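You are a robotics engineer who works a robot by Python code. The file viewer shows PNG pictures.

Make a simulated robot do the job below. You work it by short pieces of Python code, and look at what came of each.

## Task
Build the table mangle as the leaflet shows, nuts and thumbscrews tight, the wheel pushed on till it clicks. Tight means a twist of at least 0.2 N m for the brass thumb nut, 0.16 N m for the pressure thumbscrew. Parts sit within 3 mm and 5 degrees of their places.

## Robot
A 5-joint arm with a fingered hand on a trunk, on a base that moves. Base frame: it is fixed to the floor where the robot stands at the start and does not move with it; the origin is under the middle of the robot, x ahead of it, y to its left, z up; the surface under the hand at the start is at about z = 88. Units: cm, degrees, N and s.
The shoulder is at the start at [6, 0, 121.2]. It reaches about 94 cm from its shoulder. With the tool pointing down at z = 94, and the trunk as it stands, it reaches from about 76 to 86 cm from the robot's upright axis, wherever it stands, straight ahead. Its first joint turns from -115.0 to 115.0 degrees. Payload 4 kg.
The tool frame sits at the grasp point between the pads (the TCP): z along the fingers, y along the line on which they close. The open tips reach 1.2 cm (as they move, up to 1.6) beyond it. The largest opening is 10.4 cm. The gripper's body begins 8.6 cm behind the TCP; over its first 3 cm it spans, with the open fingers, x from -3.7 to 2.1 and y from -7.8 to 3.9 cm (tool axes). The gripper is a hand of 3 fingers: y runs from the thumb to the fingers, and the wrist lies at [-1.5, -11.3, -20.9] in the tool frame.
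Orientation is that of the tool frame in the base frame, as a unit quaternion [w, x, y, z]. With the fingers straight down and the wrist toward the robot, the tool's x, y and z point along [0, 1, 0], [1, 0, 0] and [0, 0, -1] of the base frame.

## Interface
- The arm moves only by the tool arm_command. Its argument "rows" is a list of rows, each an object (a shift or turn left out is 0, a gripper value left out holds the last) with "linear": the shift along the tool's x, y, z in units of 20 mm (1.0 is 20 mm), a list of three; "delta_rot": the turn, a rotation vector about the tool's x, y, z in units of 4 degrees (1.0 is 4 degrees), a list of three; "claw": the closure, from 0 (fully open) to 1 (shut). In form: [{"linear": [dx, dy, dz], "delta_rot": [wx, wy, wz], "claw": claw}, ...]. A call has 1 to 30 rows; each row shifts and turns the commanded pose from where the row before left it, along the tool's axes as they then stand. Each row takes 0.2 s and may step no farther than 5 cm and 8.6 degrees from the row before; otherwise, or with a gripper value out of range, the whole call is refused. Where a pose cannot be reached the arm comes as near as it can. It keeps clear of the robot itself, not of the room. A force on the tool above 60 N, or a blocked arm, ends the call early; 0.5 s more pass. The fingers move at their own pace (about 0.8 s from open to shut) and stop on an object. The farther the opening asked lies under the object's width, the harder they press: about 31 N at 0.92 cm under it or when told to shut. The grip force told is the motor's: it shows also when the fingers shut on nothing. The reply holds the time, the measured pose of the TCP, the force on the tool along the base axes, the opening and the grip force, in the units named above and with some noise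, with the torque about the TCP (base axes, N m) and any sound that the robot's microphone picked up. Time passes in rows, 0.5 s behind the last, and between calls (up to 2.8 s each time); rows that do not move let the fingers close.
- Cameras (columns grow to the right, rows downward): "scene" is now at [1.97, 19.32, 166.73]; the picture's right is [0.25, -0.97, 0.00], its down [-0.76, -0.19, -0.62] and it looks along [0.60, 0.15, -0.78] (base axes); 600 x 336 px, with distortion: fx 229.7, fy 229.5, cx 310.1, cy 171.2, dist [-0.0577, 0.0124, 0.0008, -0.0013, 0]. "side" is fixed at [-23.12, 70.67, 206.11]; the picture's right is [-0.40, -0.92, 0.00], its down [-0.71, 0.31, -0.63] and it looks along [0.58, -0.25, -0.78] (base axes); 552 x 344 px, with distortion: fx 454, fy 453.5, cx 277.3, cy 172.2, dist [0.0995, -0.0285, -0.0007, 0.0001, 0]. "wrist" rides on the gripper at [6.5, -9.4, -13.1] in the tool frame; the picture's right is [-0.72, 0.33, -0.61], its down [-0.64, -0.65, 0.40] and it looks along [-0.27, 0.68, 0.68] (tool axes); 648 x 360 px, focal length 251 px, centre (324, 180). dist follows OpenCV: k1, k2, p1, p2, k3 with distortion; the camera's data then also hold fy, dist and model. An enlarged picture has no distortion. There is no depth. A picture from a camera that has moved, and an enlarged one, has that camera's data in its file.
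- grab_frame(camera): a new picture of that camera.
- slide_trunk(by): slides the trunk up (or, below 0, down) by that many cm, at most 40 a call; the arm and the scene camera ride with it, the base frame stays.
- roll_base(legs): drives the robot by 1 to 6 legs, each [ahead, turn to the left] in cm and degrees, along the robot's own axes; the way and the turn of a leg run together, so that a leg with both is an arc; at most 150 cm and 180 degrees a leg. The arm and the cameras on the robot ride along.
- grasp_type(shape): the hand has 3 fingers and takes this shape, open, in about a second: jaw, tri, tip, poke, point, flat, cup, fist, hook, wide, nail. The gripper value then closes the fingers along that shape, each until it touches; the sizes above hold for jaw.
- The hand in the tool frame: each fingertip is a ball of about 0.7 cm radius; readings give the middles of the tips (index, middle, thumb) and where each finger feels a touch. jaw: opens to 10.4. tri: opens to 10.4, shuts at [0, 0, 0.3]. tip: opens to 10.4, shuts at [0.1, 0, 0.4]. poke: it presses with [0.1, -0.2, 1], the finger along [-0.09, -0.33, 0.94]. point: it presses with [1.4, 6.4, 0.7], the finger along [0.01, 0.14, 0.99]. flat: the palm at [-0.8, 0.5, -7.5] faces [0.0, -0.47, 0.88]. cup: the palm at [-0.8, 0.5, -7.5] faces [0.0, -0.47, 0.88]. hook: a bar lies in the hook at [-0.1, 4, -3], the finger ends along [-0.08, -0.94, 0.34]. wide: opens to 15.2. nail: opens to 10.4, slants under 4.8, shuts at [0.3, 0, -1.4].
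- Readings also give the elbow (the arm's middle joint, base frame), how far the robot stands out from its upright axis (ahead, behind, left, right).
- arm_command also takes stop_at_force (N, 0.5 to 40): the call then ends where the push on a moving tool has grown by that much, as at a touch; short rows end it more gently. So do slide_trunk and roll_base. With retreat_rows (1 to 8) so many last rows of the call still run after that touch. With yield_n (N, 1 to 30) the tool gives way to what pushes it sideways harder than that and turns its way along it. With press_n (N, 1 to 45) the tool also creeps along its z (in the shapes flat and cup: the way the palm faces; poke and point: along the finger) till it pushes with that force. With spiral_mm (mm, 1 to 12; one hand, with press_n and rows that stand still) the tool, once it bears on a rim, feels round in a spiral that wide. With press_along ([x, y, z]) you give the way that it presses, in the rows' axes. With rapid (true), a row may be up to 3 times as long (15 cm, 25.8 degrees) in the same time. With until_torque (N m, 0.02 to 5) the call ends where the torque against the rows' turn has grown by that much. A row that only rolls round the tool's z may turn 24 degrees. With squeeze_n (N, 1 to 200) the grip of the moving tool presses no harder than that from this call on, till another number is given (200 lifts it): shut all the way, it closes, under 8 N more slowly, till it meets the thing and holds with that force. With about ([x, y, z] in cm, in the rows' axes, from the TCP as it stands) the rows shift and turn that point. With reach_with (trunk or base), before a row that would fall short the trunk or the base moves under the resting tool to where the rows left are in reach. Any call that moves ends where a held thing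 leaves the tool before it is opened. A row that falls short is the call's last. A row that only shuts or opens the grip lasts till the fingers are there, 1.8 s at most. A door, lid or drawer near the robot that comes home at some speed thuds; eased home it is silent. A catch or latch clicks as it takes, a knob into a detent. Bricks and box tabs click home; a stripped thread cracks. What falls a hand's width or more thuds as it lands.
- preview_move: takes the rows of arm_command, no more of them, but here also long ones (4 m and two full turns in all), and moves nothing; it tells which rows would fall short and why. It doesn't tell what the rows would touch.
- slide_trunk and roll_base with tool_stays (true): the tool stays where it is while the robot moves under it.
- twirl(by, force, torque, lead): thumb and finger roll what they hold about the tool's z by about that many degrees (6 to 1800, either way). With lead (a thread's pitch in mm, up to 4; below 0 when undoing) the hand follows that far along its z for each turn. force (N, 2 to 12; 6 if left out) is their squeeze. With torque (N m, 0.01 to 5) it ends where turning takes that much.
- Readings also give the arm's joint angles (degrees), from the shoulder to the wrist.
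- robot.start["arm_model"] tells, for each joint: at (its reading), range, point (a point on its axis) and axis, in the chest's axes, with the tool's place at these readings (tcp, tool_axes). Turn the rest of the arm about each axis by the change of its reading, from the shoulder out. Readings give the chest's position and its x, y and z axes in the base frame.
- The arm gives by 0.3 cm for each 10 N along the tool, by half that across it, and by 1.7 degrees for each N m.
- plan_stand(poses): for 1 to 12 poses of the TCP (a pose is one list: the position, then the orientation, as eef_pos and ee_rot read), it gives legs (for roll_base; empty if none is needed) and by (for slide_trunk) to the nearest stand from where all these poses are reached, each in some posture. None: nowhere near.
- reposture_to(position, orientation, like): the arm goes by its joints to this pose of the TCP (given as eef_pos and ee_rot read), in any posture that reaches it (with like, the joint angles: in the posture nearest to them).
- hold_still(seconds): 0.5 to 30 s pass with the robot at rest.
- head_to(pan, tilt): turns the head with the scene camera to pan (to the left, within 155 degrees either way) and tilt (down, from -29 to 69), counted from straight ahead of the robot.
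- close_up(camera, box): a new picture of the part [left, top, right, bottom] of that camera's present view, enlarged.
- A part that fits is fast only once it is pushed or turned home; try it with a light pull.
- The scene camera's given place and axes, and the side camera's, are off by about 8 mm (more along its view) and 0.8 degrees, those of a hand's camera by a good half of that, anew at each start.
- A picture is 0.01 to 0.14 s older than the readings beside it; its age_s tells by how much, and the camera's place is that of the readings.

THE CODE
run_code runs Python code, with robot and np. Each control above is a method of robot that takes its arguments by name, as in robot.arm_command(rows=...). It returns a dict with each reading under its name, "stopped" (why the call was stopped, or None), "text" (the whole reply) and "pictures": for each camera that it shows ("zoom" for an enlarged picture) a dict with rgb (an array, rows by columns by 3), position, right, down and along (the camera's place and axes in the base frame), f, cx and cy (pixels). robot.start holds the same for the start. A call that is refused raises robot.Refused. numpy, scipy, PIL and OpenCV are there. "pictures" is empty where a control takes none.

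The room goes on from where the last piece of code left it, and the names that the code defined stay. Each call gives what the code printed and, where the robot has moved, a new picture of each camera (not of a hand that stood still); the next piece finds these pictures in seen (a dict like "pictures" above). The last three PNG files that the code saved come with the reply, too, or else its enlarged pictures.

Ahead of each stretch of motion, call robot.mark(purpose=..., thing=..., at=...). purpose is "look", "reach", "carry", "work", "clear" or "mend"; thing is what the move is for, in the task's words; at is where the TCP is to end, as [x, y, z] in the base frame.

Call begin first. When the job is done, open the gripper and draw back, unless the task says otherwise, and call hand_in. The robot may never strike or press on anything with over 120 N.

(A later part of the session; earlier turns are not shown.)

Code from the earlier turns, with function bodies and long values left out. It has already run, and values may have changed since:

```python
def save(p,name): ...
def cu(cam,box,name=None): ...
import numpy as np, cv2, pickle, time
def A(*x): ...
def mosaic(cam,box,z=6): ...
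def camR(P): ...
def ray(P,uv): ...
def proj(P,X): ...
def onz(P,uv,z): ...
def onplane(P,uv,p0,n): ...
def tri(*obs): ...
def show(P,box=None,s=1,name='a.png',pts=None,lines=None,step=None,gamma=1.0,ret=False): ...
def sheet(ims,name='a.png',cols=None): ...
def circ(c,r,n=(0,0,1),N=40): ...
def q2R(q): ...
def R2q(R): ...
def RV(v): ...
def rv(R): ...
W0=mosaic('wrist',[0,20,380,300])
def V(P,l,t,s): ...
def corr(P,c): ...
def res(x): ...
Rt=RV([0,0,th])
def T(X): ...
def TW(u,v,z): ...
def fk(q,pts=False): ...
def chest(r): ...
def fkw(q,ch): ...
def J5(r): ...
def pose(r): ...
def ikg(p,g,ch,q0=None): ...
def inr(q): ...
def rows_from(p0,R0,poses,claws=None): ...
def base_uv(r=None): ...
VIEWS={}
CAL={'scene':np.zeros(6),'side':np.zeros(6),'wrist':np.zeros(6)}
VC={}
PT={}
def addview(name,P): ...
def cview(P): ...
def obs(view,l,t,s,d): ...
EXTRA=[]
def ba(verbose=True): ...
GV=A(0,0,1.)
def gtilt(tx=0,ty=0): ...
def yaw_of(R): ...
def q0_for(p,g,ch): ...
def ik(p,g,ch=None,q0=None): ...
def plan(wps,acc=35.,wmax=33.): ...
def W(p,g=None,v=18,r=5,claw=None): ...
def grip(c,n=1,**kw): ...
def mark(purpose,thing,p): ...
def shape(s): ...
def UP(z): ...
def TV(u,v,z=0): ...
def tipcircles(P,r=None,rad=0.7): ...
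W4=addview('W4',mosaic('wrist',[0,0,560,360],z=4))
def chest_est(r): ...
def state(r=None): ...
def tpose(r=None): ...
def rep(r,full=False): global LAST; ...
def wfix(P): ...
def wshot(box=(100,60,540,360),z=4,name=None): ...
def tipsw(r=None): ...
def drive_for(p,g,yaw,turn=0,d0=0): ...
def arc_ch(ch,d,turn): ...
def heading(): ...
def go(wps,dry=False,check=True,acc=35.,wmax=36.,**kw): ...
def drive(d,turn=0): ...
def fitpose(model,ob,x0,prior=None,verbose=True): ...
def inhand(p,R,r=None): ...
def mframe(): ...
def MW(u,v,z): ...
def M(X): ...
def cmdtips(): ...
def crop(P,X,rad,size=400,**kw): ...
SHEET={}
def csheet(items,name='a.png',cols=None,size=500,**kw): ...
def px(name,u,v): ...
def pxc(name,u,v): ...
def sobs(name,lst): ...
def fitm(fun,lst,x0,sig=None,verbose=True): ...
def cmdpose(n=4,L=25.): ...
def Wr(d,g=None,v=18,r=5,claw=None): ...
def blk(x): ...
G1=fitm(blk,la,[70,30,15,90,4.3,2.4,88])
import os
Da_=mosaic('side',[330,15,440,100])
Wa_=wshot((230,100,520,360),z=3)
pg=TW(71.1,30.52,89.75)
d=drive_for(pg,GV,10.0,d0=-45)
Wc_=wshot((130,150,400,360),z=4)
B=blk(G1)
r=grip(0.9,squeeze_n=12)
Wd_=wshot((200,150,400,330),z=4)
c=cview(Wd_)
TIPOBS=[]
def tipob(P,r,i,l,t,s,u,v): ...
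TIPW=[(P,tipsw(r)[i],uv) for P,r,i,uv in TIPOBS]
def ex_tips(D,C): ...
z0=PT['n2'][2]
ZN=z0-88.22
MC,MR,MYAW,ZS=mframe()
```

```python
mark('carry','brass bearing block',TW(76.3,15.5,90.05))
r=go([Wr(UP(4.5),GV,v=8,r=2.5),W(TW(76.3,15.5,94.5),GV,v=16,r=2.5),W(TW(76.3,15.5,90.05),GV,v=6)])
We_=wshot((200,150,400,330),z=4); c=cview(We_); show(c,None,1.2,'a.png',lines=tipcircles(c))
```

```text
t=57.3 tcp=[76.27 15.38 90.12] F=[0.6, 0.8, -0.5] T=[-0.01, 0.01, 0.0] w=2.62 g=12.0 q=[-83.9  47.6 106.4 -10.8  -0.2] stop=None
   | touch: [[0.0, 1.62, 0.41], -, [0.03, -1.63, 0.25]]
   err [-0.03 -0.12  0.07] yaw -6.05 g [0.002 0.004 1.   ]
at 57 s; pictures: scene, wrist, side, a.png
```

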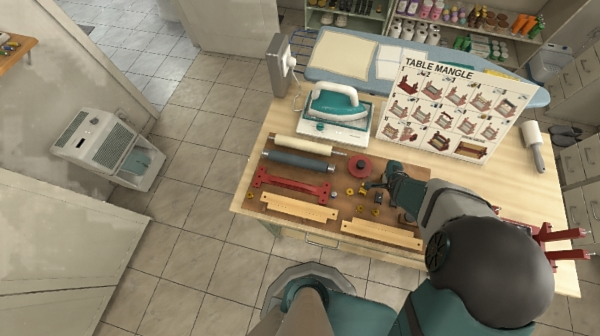

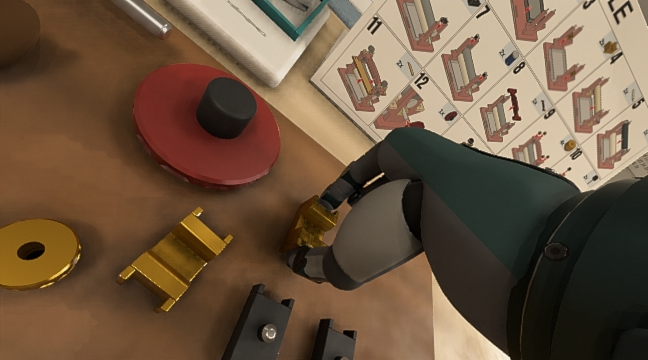

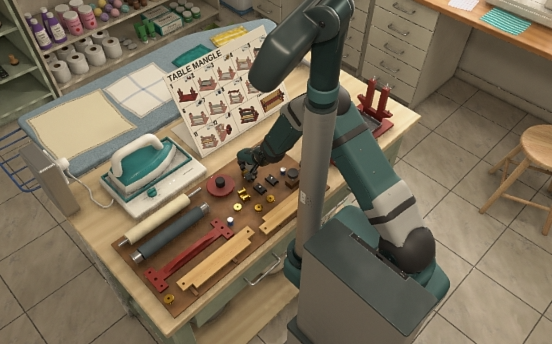

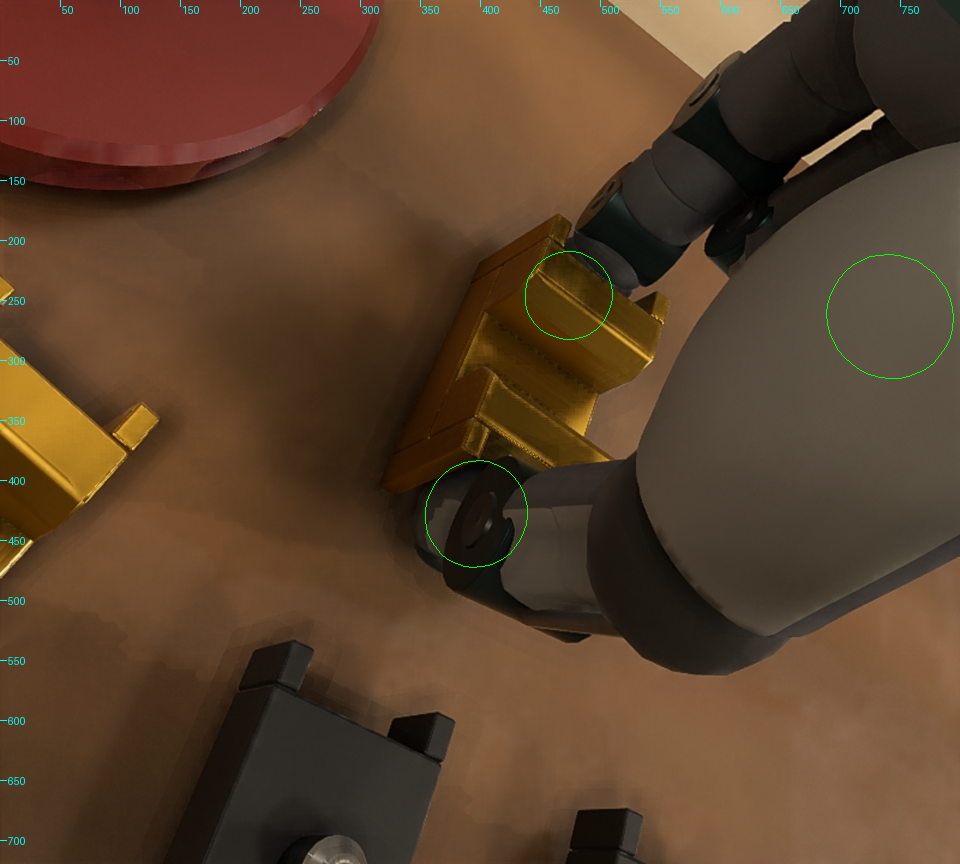

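```python
mark('clear','brass bearing block',TW(74,15.5,99))
r=grip(0.55)
r=go([Wr(UP(4),GV,v=10,r=2),W(TW(74,15.5,99),GV,v=16)])
Wf_=addview('Wf',wshot((100,130,400,360),z=5)); Wf_['sig']=(0.07,0.06)
mark('reach','brass bearing block',TW(75,15.5,90.3))
r=shape('jaw')
c=cview(Wf_); show(c,None,0.8,'a.png',pts=list(PT.values()))
```

```text
t=58.5 tcp=[76.26 15.38 90.05] F=[-0.1, 0.18, -0.64] T=[0.0, 0.03, 0.01] w=4.68 g=0.1 q=[-83.9  47.7 106.4 -10.9  -0.2] stop=None
t=60.1 tcp=[74.02 15.43 99.02] F=[-0.8, 0.0, 0.5] T=[0.02, 0.05, -0.02] w=4.74 g=0.1 q=[-83.7  33.1 113.7  -3.7  -0.4] stop=None
   err [ 0.02 -0.07  0.02] yaw -6.09 g [0.004 0.002 1.   ]
t=61.0 tcp=[73.98 15.43 99.  ] F=[0.4, 0.2, -0.2] T=[0.0, 0.03, -0.04] w=9.7 g=0.2 q=[-83.7  33.1 113.7  -3.6  -0.4] stop=None
   tips [[0.68, 5.53, 0.4], [-1.06, 5.48, 0.42], [0.01, -5.94, 0.18]]
at 61 s; pictures: scene, wrist, side, a.png
```

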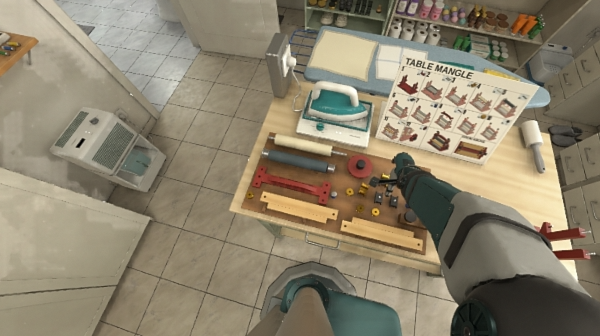

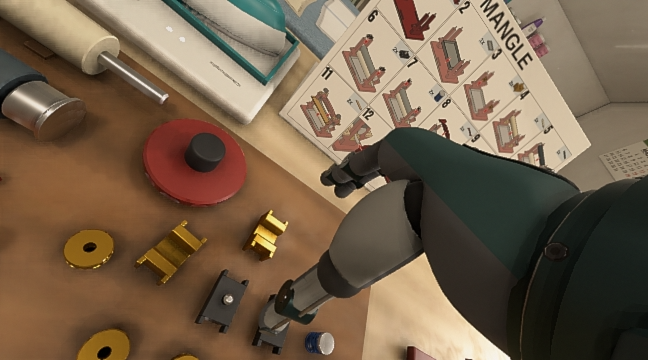

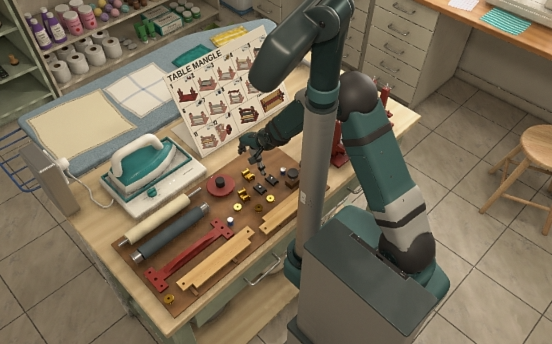

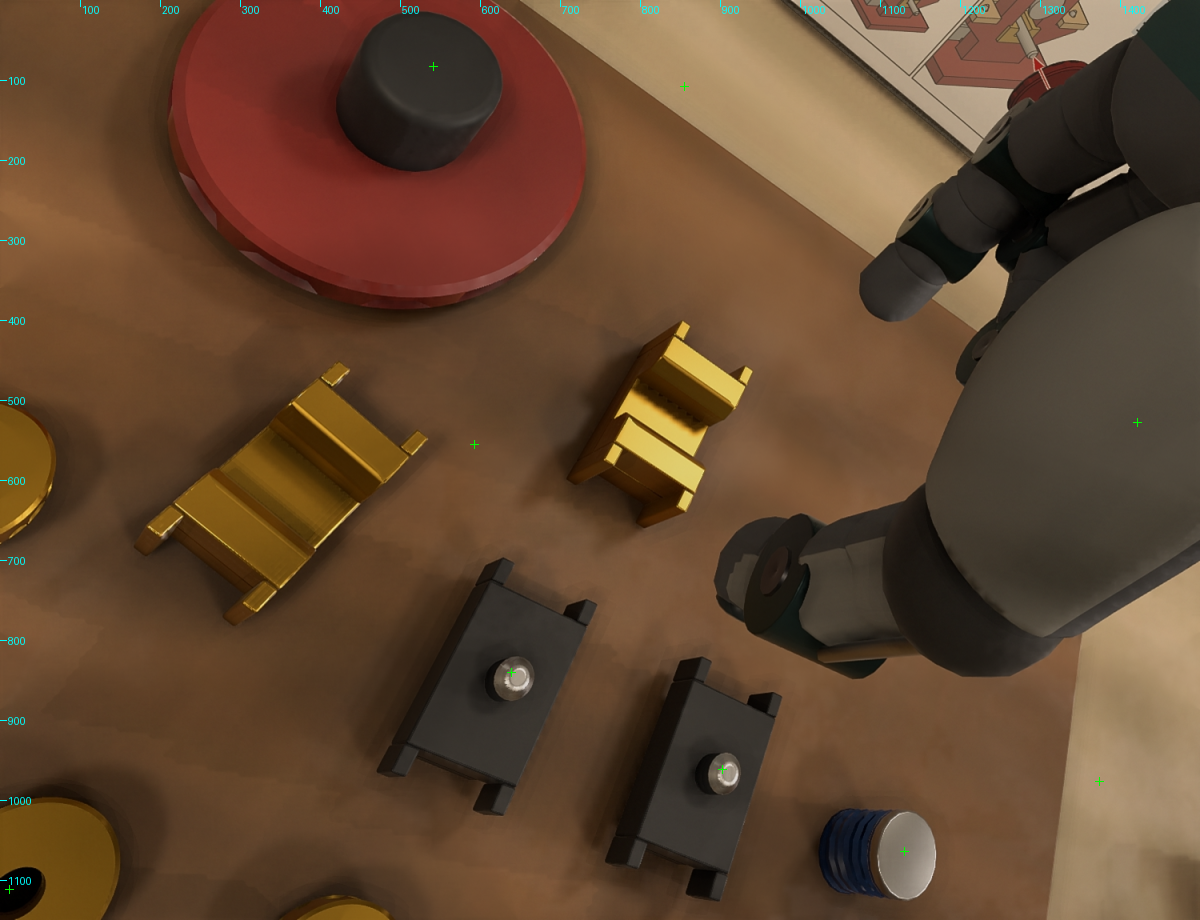

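```python
def vsheet(P,box,s,name,**kw):
    c=cview(P); H,Wd=c['rgb'].shape[:2]; box=box or [0,0,Wd,H]
    I=show(c,box,s,ret=True,**kw); I.save(name); SHEET[name]=([(P,max(box[0],0),max(box[1],0),s,s)],1,10**5,10**5)
SHEET['f']=([(Wf_,0,0,.8,.8)],1,10**5,10**5)
sobs('f',[('p1',517,677),('p2',729,773),('sp2',906,855)])
tipob(Wf_,Wf_['r'],0,0,0,.8,894,285); TIPW=[(P,tipsw(r)[i],uv) for P,r,i,uv in TIPOBS]
ba(False); MC,MR,MYAW,ZS=mframe(); print(T(MC),MYAW,ZS,CAL['wrist'],T(PT['n2']))
ZM=PT['n2'][2]-1.7
sg=[9,9,30,.1,.03,.03,.1]
G1=fitm(blk,[('f',)+x for x in [('LF',683,321),('RF',752,373),('LN',604,457),('RN',686,511),('LNb',567,479),('RNb',646,527)]],[76,15.5,-4,ZM+2.1,4.2,2.37,ZM],sg)
G2=fitm(blk,[('f',)+x for x in [('LF',339,362),('RF',428,439),('LN',145,527),('RN',253,612),('LNb',134,545),('RNb',236,626)]],[71,22,-12,ZM+2.1,4.2,2.37,ZM],sg)
sg=[9,9,30,.5,.1,.1,.05]
K1=fitm(blk,[('f',)+x for x in [('LF',503,557),('RF',597,605),('LN',386,768),('RN',503,814),('LNb',377,771)]],[69.6,16.5,0,ZM+1.1,4.2,2.37,ZM],sg)
K2=fitm(blk,[('f',)+x for x in [('LF',700,657),('RF',782,696),('LN',623,862),('RN',720,901),('LNb',606,861)]],[69.6,11.2,0,ZM+1.1,4.2,2.37,ZM],sg)
print(ZM,T(PT['p1']),T(PT['p2']))
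```

```text
[ 65.84 -24.17   0.  ] -1.028075688493999 106.39938609045394 [ 0.414 -0.437 -0.57  -0.202  0.186 -0.121] [69.01 26.42 90.3 ]
fit [76.38 15.42 -3.52 90.67  4.16  2.37 88.56] res [-0.4 -0.2  1.2 -0.8 -0.   1.2 -0.5  0.6  0.5 -1.  -0.5  0.3]
fit [ 71.12  21.95 -12.96  90.65   4.2    2.38  88.64] res [ 0.1 -0.5 -0.4  0.1  0.6 -0.2  0.5  0.7  0.   0.2 -0.9 -0.3]
fit [69.68 16.26 -0.14 89.53  4.28  2.46 88.6 ] res [-0.6 -0.2  0.   0.1  2.2  0.5 -0.6  0.6 -0.4 -1.1]
fit [69.71 10.91  0.3  89.53  4.27  2.48 88.6 ] res [-0.2 -0.7 -0.3  0.8  1.   0.6 -0.3 -0.3 -0.2 -0.3]
88.59605743886122 [69.58 16.44 90.92] [69.6  11.22 90.92]
at 61 s; pictures: none, as the robot has not moved
```

```python
TAU=44; GB=gtilt(0,-TAU)
def bframe(G): return TW(G[0],G[1],0),Rt@RV([0,0,G[2]])
c,R=bframe(G1); pg=c+R@A(-1.5,0,90.62)
d=drive_for(pg,GB,-90+G1[2]+3.5,d0=-50); print(d)
mark('reach','brass bearing block',pg)
r=drive(d[0],0)
print(drive_for(pg,GB,-90+G1[2]+3.5))
r=go([W(pg+R@A(-1.5,6,9),GB,v=24,r=6,claw=0.6),W(pg+UP(3),GB,v=12,claw=0.61)],wmax=40)
print(r['fingertips'])
Wg_=wshot((200,130,460,340),z=4); c=cview(Wg_); B=blk(G1)
show(c,None,1.1,'a.png',lines=tipcircles(c)+[[B['LF'],B['RF'],B['RN'],B['LN'],B['LF']]],pts=list(PT.values()))
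```

```text
(-50.65, array([-42.8,  71.2,  67. , -13.2,  58.1]), np.float64(0.0), array([ 18.81,  76.8 , 121.21]))
t=64.3 tcp=[74.06 66.8  99.  ] F=[-0.5, -0.6, -0.1] T=[0.04, -0.01, -0.05] w=9.83 g=0.0 q=[-83.7  33.1 113.7  -3.6  -0.4] stop=None
   base [ 18.76  77.34 121.21] -89.93
(0.5, array([-42.6,  71.3,  66.8, -13.1,  58.1]), np.float64(0.0), array([ 18.76,  76.84, 121.21]))
t=68.4 tcp=[74.95 15.59 93.6 ] F=[0.3, -0.3, -0.3] T=[0.05, 0.02, -0.02] w=4.03 g=0.1 q=[-42.5  67.7  68.4 -10.8  58. ] stop=None
   err [ 0.07  0.07 -0.02] yaw -90.07 g [-0.692  0.002  0.722]
[[0.56, 2.68, 0.35], [-1.05, 2.82, 0.43], [0.01, -2.86, 0.23]]
at 68 s; pictures: scene, wrist, side, a.png
```

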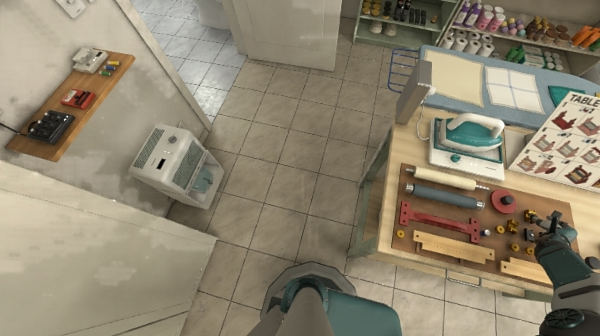

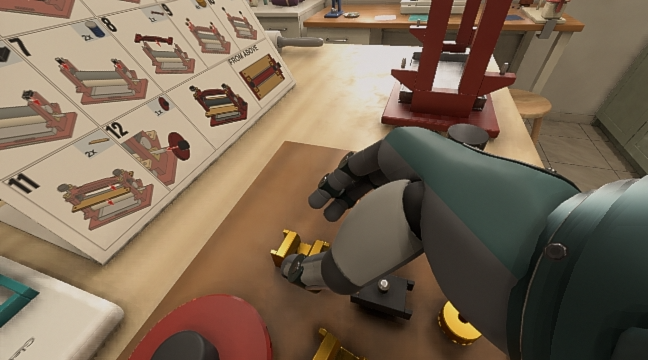

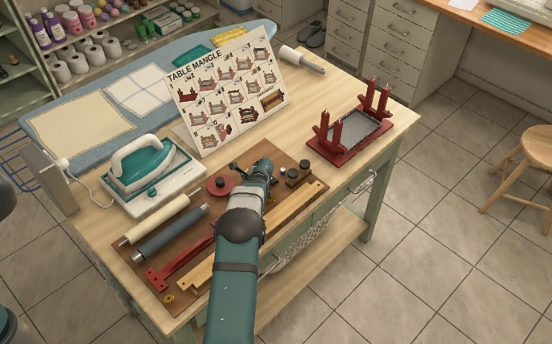

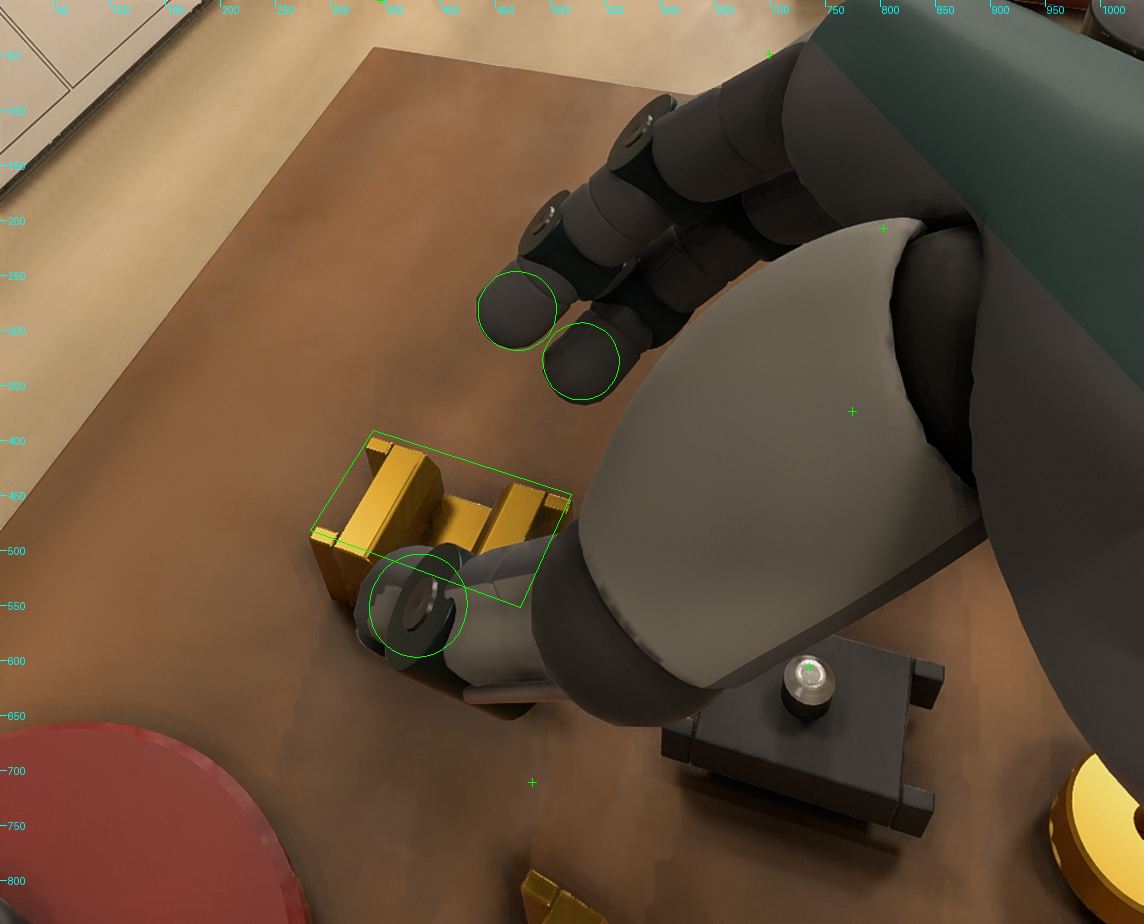

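```python
addview('Wg',Wg_); Wg_['sig']=(0.07,0.06); obs('Wg',0,0,1.1,{'p1':(811,672)})
SHEET['g']=([(Wg_,0,0,1.1,1.1)],1,10**5,10**5)
tipob(Wg_,Wg_['r'],0,0,0,1.1,517,309); tipob(Wg_,Wg_['r'],1,0,0,1.1,582,364); TIPW=[(P,tipsw(r)[i],uv) for P,r,i,uv in TIPOBS]
sobs('f',[('g1LF',683,321),('g1RF',752,373)]); sobs('g',[('g1LF',310,538),('g1RF',372,436)])
ba(False); MC,MR,MYAW,ZS=mframe(); print(T(MC),MYAW,ZS,CAL['wrist'],T(PT['n2']),VC['Wg'],VC['Wf'],T(PT['g1LF']),T(PT['g1RF']))
r=go([W(pg+Rt@A(-0.05,0,0),GB,v=4)],stop_at_force=3)
r=grip(0.95,squeeze_n=14); print(r['fingertips'])
Wh_=wshot((220,150,400,300),z=6); c=cview(Wh_); show(c,None,1,'a.png',lines=tipcircles(c))
```

```text
[ 65.84 -24.16   0.  ] -1.0245536116158007 106.40060129466464 [ 0.409 -0.446 -0.577 -0.207  0.18  -0.125] [69.   26.44 90.29] [-0.013 -0.03   0.01   0.008 -0.003  0.002] [-0.07  -0.054 -0.002  0.014 -0.017  0.007] [78.7  16.39 90.33] [78.54 14.01 90.35]
t=70.0 tcp=[74.82 15.49 90.77] F=[0.5, 0.2, 2.6] T=[-0.1, -0.05, 0.03] w=4.01 g=0.0 q=[-42.4  71.5  66.1 -12.5  58. ] stop=None
   | touch: [-, [-1.44, 2.63, 1.19], -]
   err [-0.01 -0.03  0.15] yaw -90.17 g [-0.694 -0.     0.72 ]
t=71.2 tcp=[74.83 15.5  90.77] F=[0.37, 0.05, 2.4] T=[-0.03, 0.0, 0.01] w=2.09 g=13.7 q=[-42.4  71.5  66.1 -12.5  57.9] stop=None
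   | touch: [[0.22, 0.92, 0.11], [-1.12, 1.44, 0.44], [0.07, -0.79, 0.09]]
[[0.58, 0.97, 0.29], [-1.14, 1.99, 0.24], [0.08, -1.35, 0.23]]
at 71 s; pictures: scene, wrist, side, a.png
```

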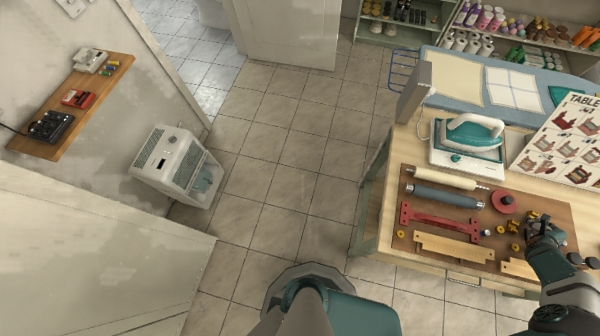

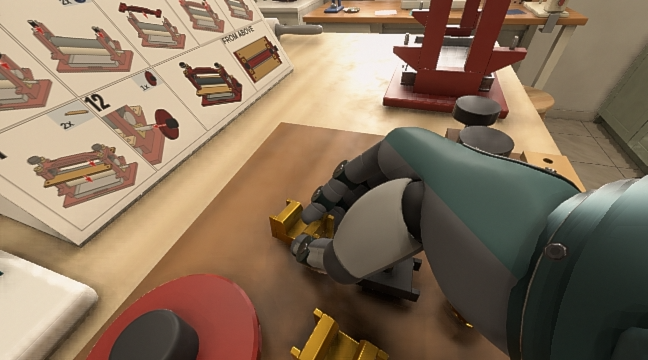

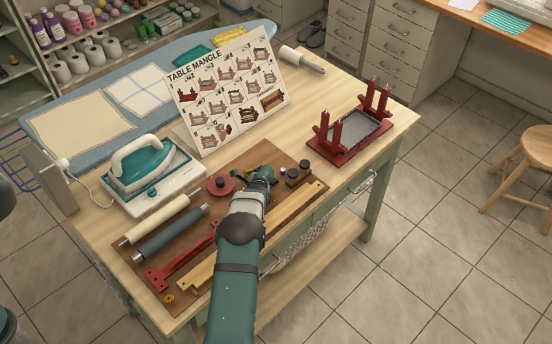

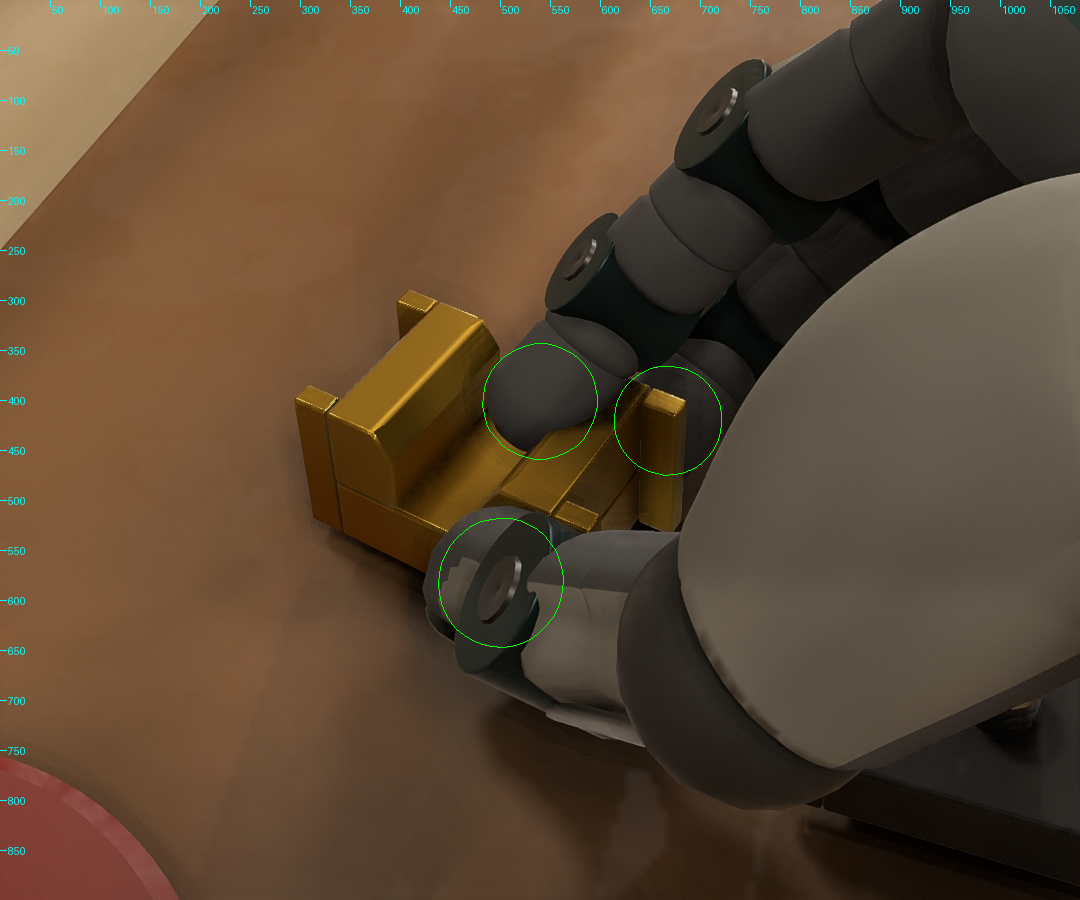

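```python
SHEET['h']=([(Wh_,0,0,1,1)],1,10**5,10**5)
BL={}
for a,sa in (('F',1),('N',-1)):
    for b,sb in (('L',1),('R',-1)):
        BL[b+a]=A(sa*2.1,sb*1.19,2.1); BL[b+a+'b']=A(sa*2.1,sb*1.19,0); BL[b+a+'i']=A(sa*2.1,sb*0.89,2.1)
def rigid(model):
    return lambda x:{k:Rt@x[:3]+Rt@RV(x[3:6])@v for k,v in model.items()}
x=fitm(rigid(BL),[('h',)+x for x in [('LF',295,400),('RF',410,290),('LFb',314,518),('RN',687,398),('LN',586,533)]],[76.4,15.4,88.6,0,0,-3],[2,2,.3,3,3,20])
mark('carry','brass bearing block',MW(-1.5,-11.8,95))
r=go([Wr(UP(3),v=5)]); print(r['fingertips'])
Wi_=wshot((220,150,400,300),z=6); Di_=mosaic('side',[225,145,300,205]); Si_=mosaic('scene',[500,195,590,255])
vsheet(Wi_,None,1,'a.png'); X=tpose()[0]+Rt@A(1.5,0,-.5); csheet([(Di_,X,5),(Si_,X,5)],'b.png',2,size=550)
```

```text
fit [ 76.04  14.96  88.9    6.77   0.43 -10.77] res [-0.7  0.4 -0.4  0.2  0.8 -0.8 -0.   0.6  0.3 -0.3]
t=72.5 tcp=[74.79 15.5  93.67] F=[0.4, 0.0, 0.0] T=[0.0, -0.01, 0.01] w=1.76 g=13.9 q=[-42.4  67.5  68.7 -11.   58. ] stop=None
   | touch: [[0.3, 0.72, 0.06], [-0.93, 1.38, 0.42], [-0.13, -0.84, 0.19]]
   err [-0.03 -0.03 -0.01] yaw -90.17 g [-0.693  0.001  0.721]
[[0.6, 0.83, 0.2], [-1.21, 1.87, 0.39], [0.08, -1.35, 0.23]]
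at 73 s; pictures: scene, wrist, side, a.png, b.png
```

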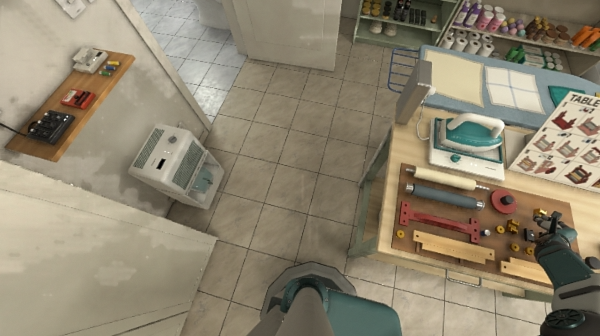

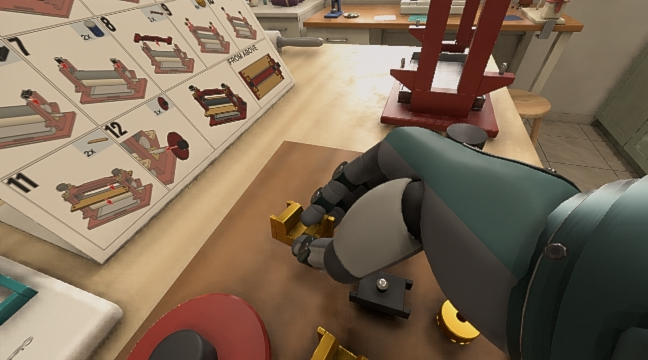

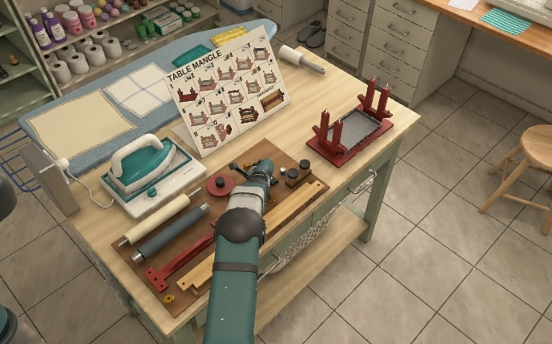

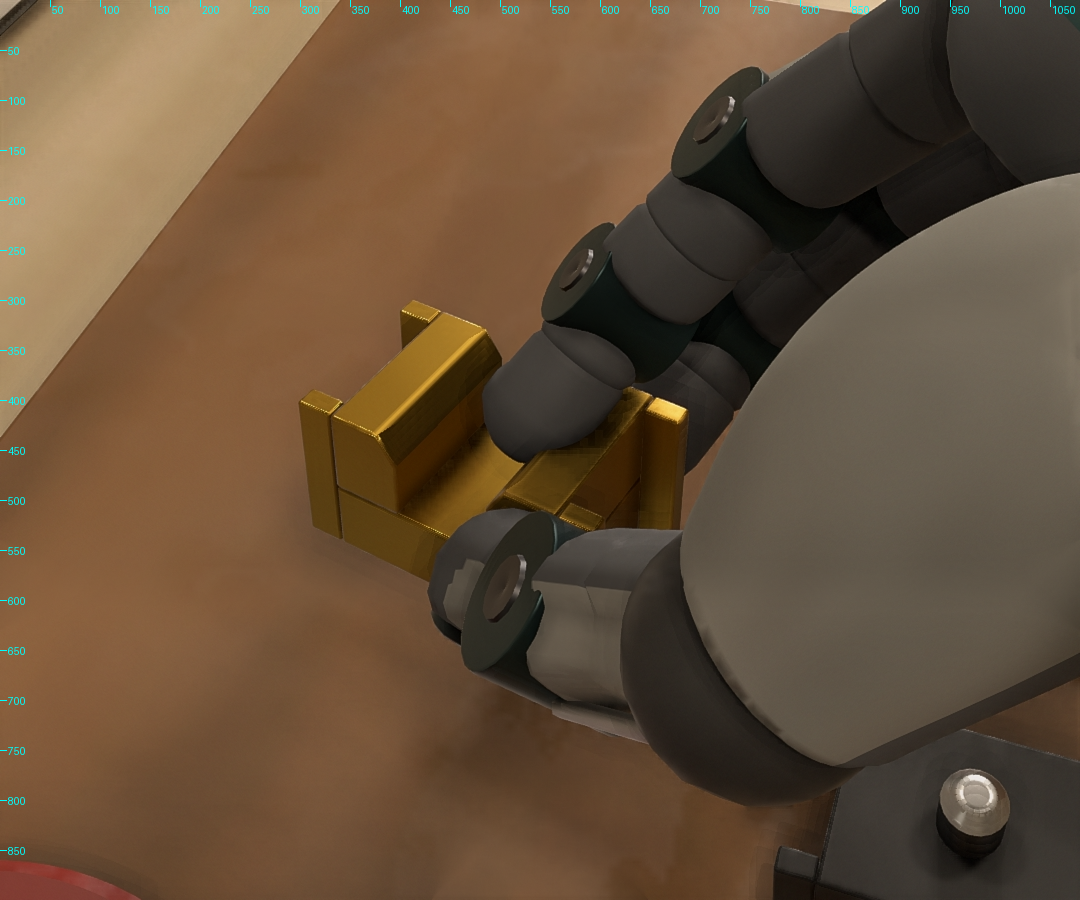

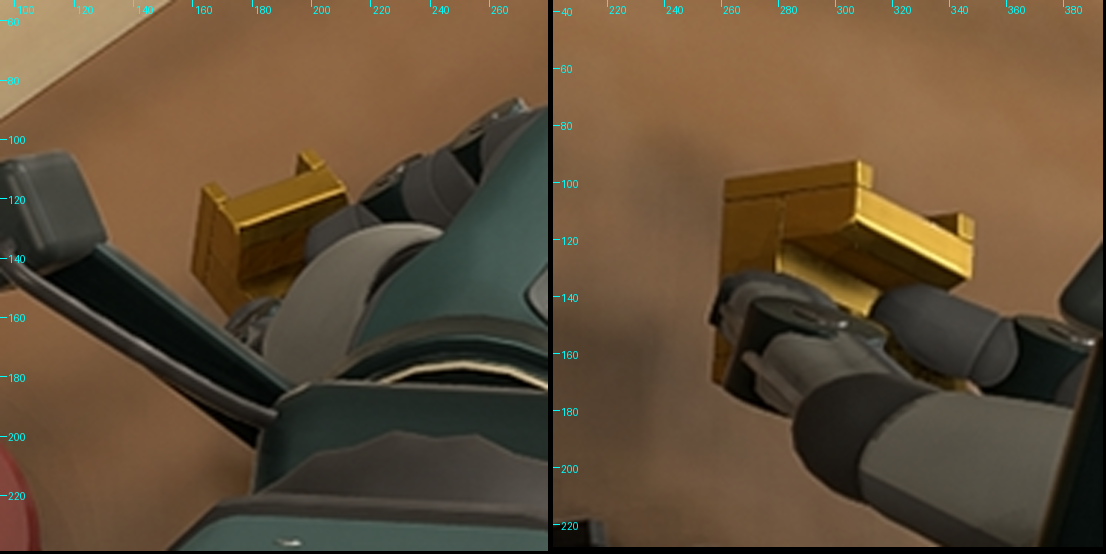

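```python
BL.update({'LFw':A(1.62,1.19,2.1),'LFc':A(0.88,1.19,2.1),'RFc':A(0.88,-1.19,2.1),'LFf':A(0.6,1.19,1.0)})
lst=[('a.png',)+x for x in [('LF',299,403),('RF',413,299),('LFb',314,526),('RN',689,410),('LFi',313,389),('RFi',401,311)]]+[('b.png',)+x for x in [('LF',203,187),('RF',311,149),('LFb',192,268),('LF',860,160),('RF',973,214),('LFb',724,181),('LNb',711,380)]]
x=fitm(rigid(BL),lst,[76.1,15,91.8,7,0,-11])
pb,Rb=Rt@x[:3],Rt@RV(x[3:6]); hp,hR=inhand(pb,Rb); print(hp,hR)
def place(hp,hR,pb,Rb):
    R=Rb@hR.T; return pb-R@hp,R.T@A(0,0,-1),yaw_of(R)
for sv in (-11.82,11.82):
    p,g,yw=place(hp,hR,MW(0,sv,106),MR); print(T(p),g,yw,drive_for(p,g,yw,d0=50))
for f in ('a.png','b.png'): os.remove(f)
```

```text
fit [ 76.03  15.05  91.68  10.25  -0.37 -10.73] res [-0.9 -0.2 -0.2  0.6 -0.9 -1.3 -0.1  0.4 -0.2 -0.2 -0.9  0.5  0.3  0.5  1.2  0.4  0.3  0.8 -1.   0.6  0.1  2.7  1.1  0.1  1.1  1.4]
[-0.488  0.442  2.298] [[ 0.702  0.253  0.666]
 [ 0.183 -0.967  0.175]
 [ 0.688 -0.001 -0.725]]
[ 64.31 -35.4  107.91] [-0.666 -0.175  0.725] -80.32228512100664 (69.82, array([-47.4,  26.6, 125.9, -34.3,  49.1]), np.float64(0.0), array([ 18.8 ,   7.34, 121.2 ]))
[ 64.74 -11.77 107.91] [-0.666 -0.175  0.725] -80.32228512100664 (45.77, array([-47.4,  27.3, 124.7, -33.7,  49.1]), np.float64(0.0), array([ 18.78,  31.38, 121.2 ]))
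at 73 s; pictures: none, as the robot has not moved
```

```python
P,R=tpose(); c=cview(Wi_)
def tl(p,x): return R.T@(onplane(c,p,P+R[:,0]*x,R[:,0])-P)
iP=tl((713,118),1.45); iD=tl((578,268),1.35); tI=tl((503,587),1.0); print(iP,iD,tI,tl((700,680),0.2),tl((810,470),0.2))
def handcaps(tips,iP,iD,tI,tM):
    tips=A(tips); iM=A(0.6,3.76,-6.9); iP=A(0.6,iP[1],iP[2]); iD=A(0.6,iD[1],iD[2]); dm=tips[1]-tips[0]
    mM=A(-1.7,3.76,-6.9); mP=A(-1.4,iP[1]+dm[1]*.5,iP[2]); mD=A(-1.2,iD[1]+dm[1]*.8,iD[2]); tI=A(0.05,tI[1],tI[2]); tB=A(0,-2.2,-8.4)
    return {'i1':(iM,iP,.95),'i2':(iP,iD,.85),'i3':(iD,tips[0],.72),'m1':(mM,mP,.95),'m2':(mP,mD,.85),'m3':(mD,tips[1],.72),'t3':(tI,tips[2],.85),'t2':(A(tM),tI,.95),'tb':(tB*.75+A(tM)*.25,tB*.35+A(tM)*.65,1.7),
      'palm1':(A(.6,2.6,-8.0),A(.6,-3,-12.),1.5),'palm2':(A(-1.4,2.6,-8.0),A(-1.4,-3,-12.),1.5)}
def boxd(X,lo,hi): return np.linalg.norm(np.maximum(0,np.maximum(A(lo)-X,X-A(hi))),axis=-1)
def clear(caps,p,R,boxes,dz=np.arange(0,14,.25)):
    out={}
    for k,(a,b,rad) in caps.items():
        X=(p+(a+(b-a)*np.linspace(0,1,12)[:,None])@R.T-MC)@MR
        XX=X[None]+A([[0,0,z] for z in dz])[:,None]
        ds={n:boxd(XX,*bx).min(1)-rad for n,bx in boxes.items()}; n=min(ds,key=lambda n:ds[n].min()); out[k]=(n,round(float(ds[n].min()),2),float(dz[np.max(np.where(ds[n]<0.05)[0])]) if ds[n].min()<0.05 else None)
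    return out
def mboxes(sv):
    return {'postN':((-4,sv-.8,89),(-1.67,sv+.8,104.63)),'postF':((1.67,sv-.8,89),(4,sv+.8,104.63)),'studN':((-3.1,sv-.3,104),(-2.5,sv+.3,106.4)),'brk':((-7.55,sv-.8,93),(-4,sv+.8,95.4)),'dow':((-6.3,sv-.3,95),(-5.7,sv+.3,96.7)),'cheek':((-4,sv-.8,89),(4,sv+.8,92.85))}
caps=handcaps(LAST['fingertips'],iP,iD,tI,(0.05,-3.3,-4.2))
p,g,yw=place(hp,hR,MW(0,11.82,92.85),MR)
print(clear(caps,p,MR@hR.T,mboxes(11.82)))
```

```text
[ 1.45   3.537 -2.737] [ 1.35   2.086 -0.765] [ 1.    -2.564 -1.828] [ 0.2   -3.575 -4.321] [ 0.2   -1.601 -4.927]
{'i1': ('postN', 0.96, None), 'i2': ('postN', -0.04, 8.75), 'i3': ('postN', 0.04, 8.75), 'm1': ('postN', 1.93, None), 'm2': ('postN', 0.92, None), 'm3': ('postN', 0.05, None), 't3': ('postN', 0.28, None), 't2': ('postN', 1.3, None), 'tb': ('postN', 1.42, None), 'palm1': ('postN', 0.67, None), 'palm2': ('postN', 2.16, None)}
at 73 s; pictures: none, as the robot has not moved
```

```python
def pre_pose(p,g,d,turn=0):
    """TCP place now that will become p after driving d"""
    ch=state()[3]; c2=arc_ch(ch,d,turn); return ch[0]+ch[1]@(c2[1].T@(p-c2[0]))
SV=11.82
ph,gh,yw=place(hp,hR,MW(0,SV,107.6),MR)
d=drive_for(ph,gh,yw,d0=45); pp=pre_pose(ph,gh,d[0]); print(d,T(pp))
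mark('carry','brass bearing block',place(hp,hR,MW(0,SV,92.85),MR)[0])
r=go([Wr(UP(7),v=14,r=4),W(pp,gh,v=20)])
r=drive(d[0],0); print(drive_for(ph,gh,yw),r['fingertips'])
Wj_=wshot((200,130,460,340),z=5); vsheet(Wj_,None,0.9,'a.png',pts=list(PT.values()))
```

```text
(45.77, array([-47.4,  24.9, 124.8, -31.4,  49.1]), np.float64(0.0), array([ 18.78,  31.38, 121.2 ])) [ 64.69  34.   109.52]
t=75.2 tcp=[ 64.69  34.07 109.53] F=[-1.3, -0.4, -1.5] T=[0.0, 0.01, -0.01] w=1.57 g=13.9 q=[-47.5  24.8 124.8 -31.2  49.2] stop=None
   | touch: [[0.27, 0.76, 0.1], [-1.05, 1.38, 0.36], [-0.11, -0.84, 0.24]]
   err [0.01 0.07 0.01] yaw -80.31 g [-0.666 -0.173  0.726]
t=78.0 tcp=[ 64.78 -11.56 109.63] F=[0.1, 0.4, -1.4] T=[-0.03, 0.02, -0.02] w=1.44 g=14.3 q=[-47.5  24.8 124.7 -31.2  49.2] stop=None
   | touch: [[0.29, 0.7, 0.07], [-0.82, 1.47, 0.45], [-0.21, -0.77, 0.26]]
   base [ 18.74  31.56 121.21] -89.91
(0.15, array([-47.4,  25. , 124.7, -31.4,  49.1]), np.float64(0.0), array([ 18.74,  31.41, 121.21])) [[0.57, 0.8, 0.32], [-1.0, 1.87, 0.41], [-0.01, -1.43, 0.32]]
at 78 s; pictures: scene, wrist, side, a.png
```

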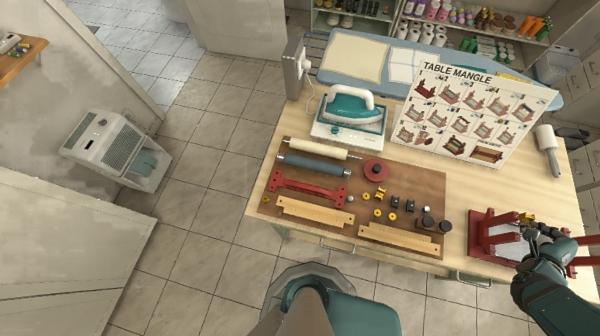

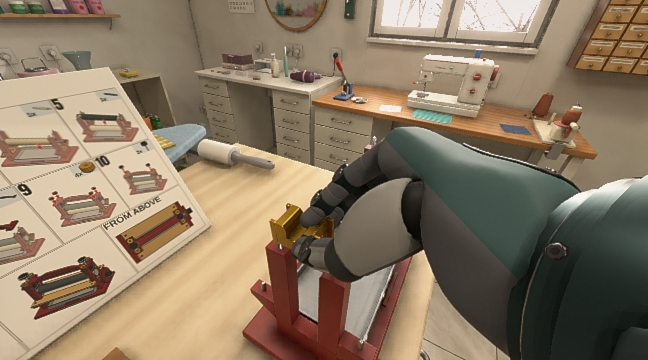

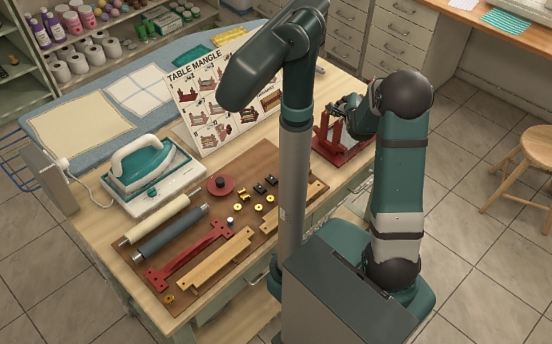

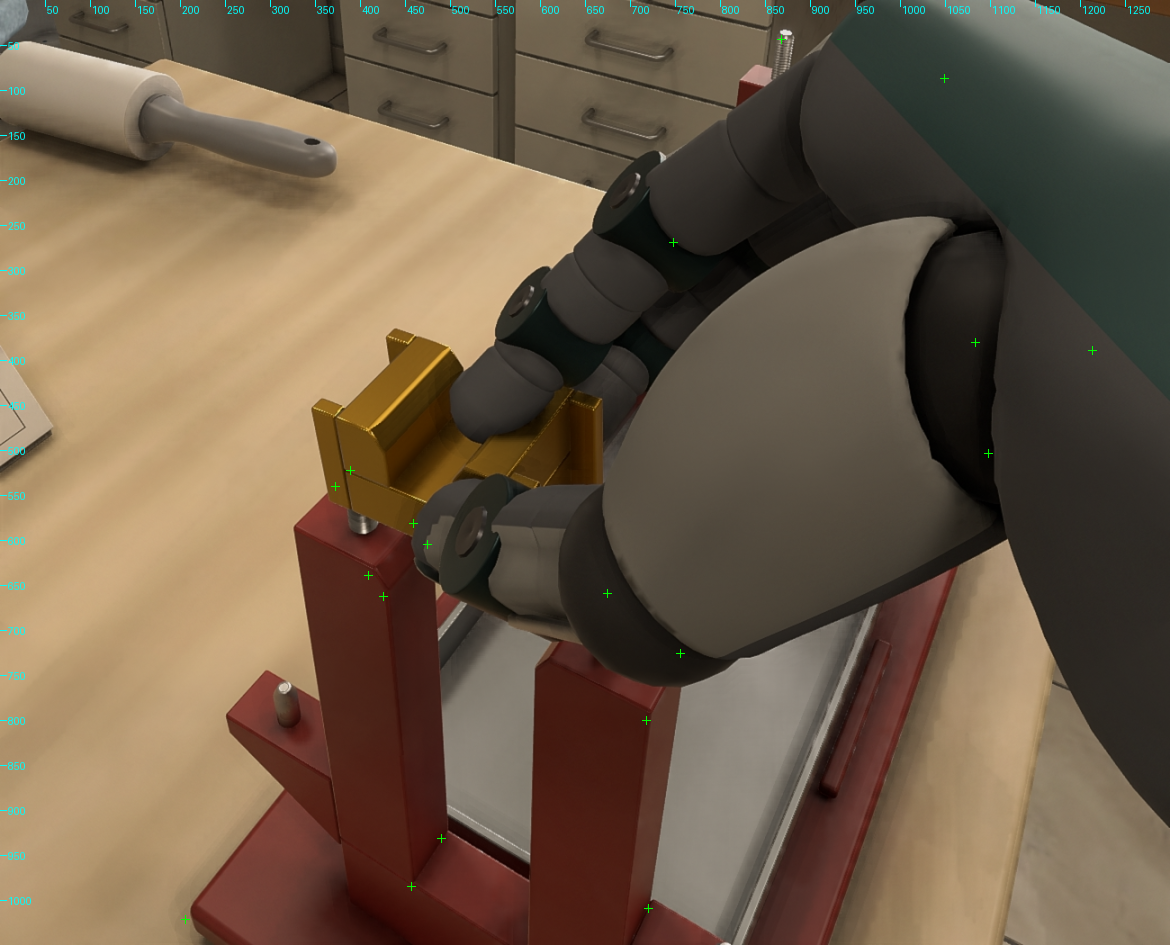

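```python
MG={}
for s,sv in (('L',11.82),('R',-11.82)):
    for a,sa in (('F',1),('N',-1)):
        MG['s'+s+a]=A(sa*2.8,sv,106.4); MG['d'+s+a]=A(sa*6.01,sv,96.71); MG['sb'+s+a]=A(sa*2.8,sv,104.63)
        for b,sb in (('l',1),('r',-1)):
            v=sv+sb*0.78; n=s+a+b
            MG['o'+n]=A(sa*3.99,v,104.62); MG['c'+n]=A(sa*1.96,v,104.62); MG['e'+n]=A(sa*1.66,v,104.18); MG['f'+n]=A(sa*1.67,v,92.88); MG['b'+n]=A(sa*4.02,v,95.4); MG['t'+n]=A(sa*7.53,v,95.4)
def mgfun(x): return {k:MC+MR@x[:3]+MR@RV(x[3:6])@(v-A(0,0,100))+A(0,0,100) for k,v in MG.items()}
def mgfit(lst,sig=(.5,.5,.5,.15,.15,.15)): return fitm(mgfun,lst,np.zeros(6),sig)
lm=[('a.png',)+x for x in [('oLFl',294,527),('cLFl',372,566),('eLFl',387,588),('fLFl',413,879),('fLFr',447,830),('eLNl',536,668),('oLNl',650,711),('bLNl',652,900),('dLF',285,687),('sRF',785,31),('tLFl',226,716),('tLFr',267,670)]]
xm=mgfit(lm)
lb=[('a.png',)+x for x in [('LF',312,409),('RF',395,328),('LFb',327,499),('RN',603,401),('LFi',323,398),('RFi',386,337),('LFf',386,485)]]
def rigidM(model): return lambda x:{k:MC+MR@x[:3]+MR@RV(x[3:6])@v for k,v in model.items()}
P,R=tpose(); x0=np.r_[M(P+R@hp),rv(MR.T@R@hR)]; print(x0)
xb=fitm(rigidM(BL),lb,x0,[.15,.15,.15,3,3,3])
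```

```text
fit [-0.04 -0.22  0.18 -0.22  0.07  0.07] res [ -0.9  -0.8   1.3   1.    0.6   0.6   1.7   2.9   2.8  -1.2  -0.7  -1.6   0.8  -0.3 -20.8  44.4   0.    0.2  -0.5   0.5  -0.8  -1.5  -0.7  -1.5]
[  0.04   12.03  107.71    0.047  -0.03    0.037]
fit [ -0.04  12.07 107.54  -0.63   2.75   0.69] res [-1.  -0.7  0.2  0.2  0.  -0.6 -0.1  0.2 -0.7 -0.6 -0.3  0.4  2.7  0.9]
at 78 s; pictures: none, as the robot has not moved
```

```python
D=mgfun(xm); c=cview(Wj_); print(proj(c,D['sRF'])*.9,proj(c,D['sRN'])*.9,proj(c,PT['sRF'])*.9)
show(c,[700,0,1100,200],2.5,'b.png',pts=list(D.values()))
Dj_=mosaic('side',[300,80,400,170]); Sj_=mosaic('scene',[455,195,595,285])
show(cview(Sj_),None,1.1,'c.png',pts=list(mgfun(np.zeros(6)).values()))
show(cview(Dj_),None,1.5,'d.png',pts=list(mgfun(np.zeros(6)).values()))
```

```text
[785.056  31.924] [948.386  70.362] [781.624  39.81 ]
at 78 s; pictures: b.png, c.png, d.png
```

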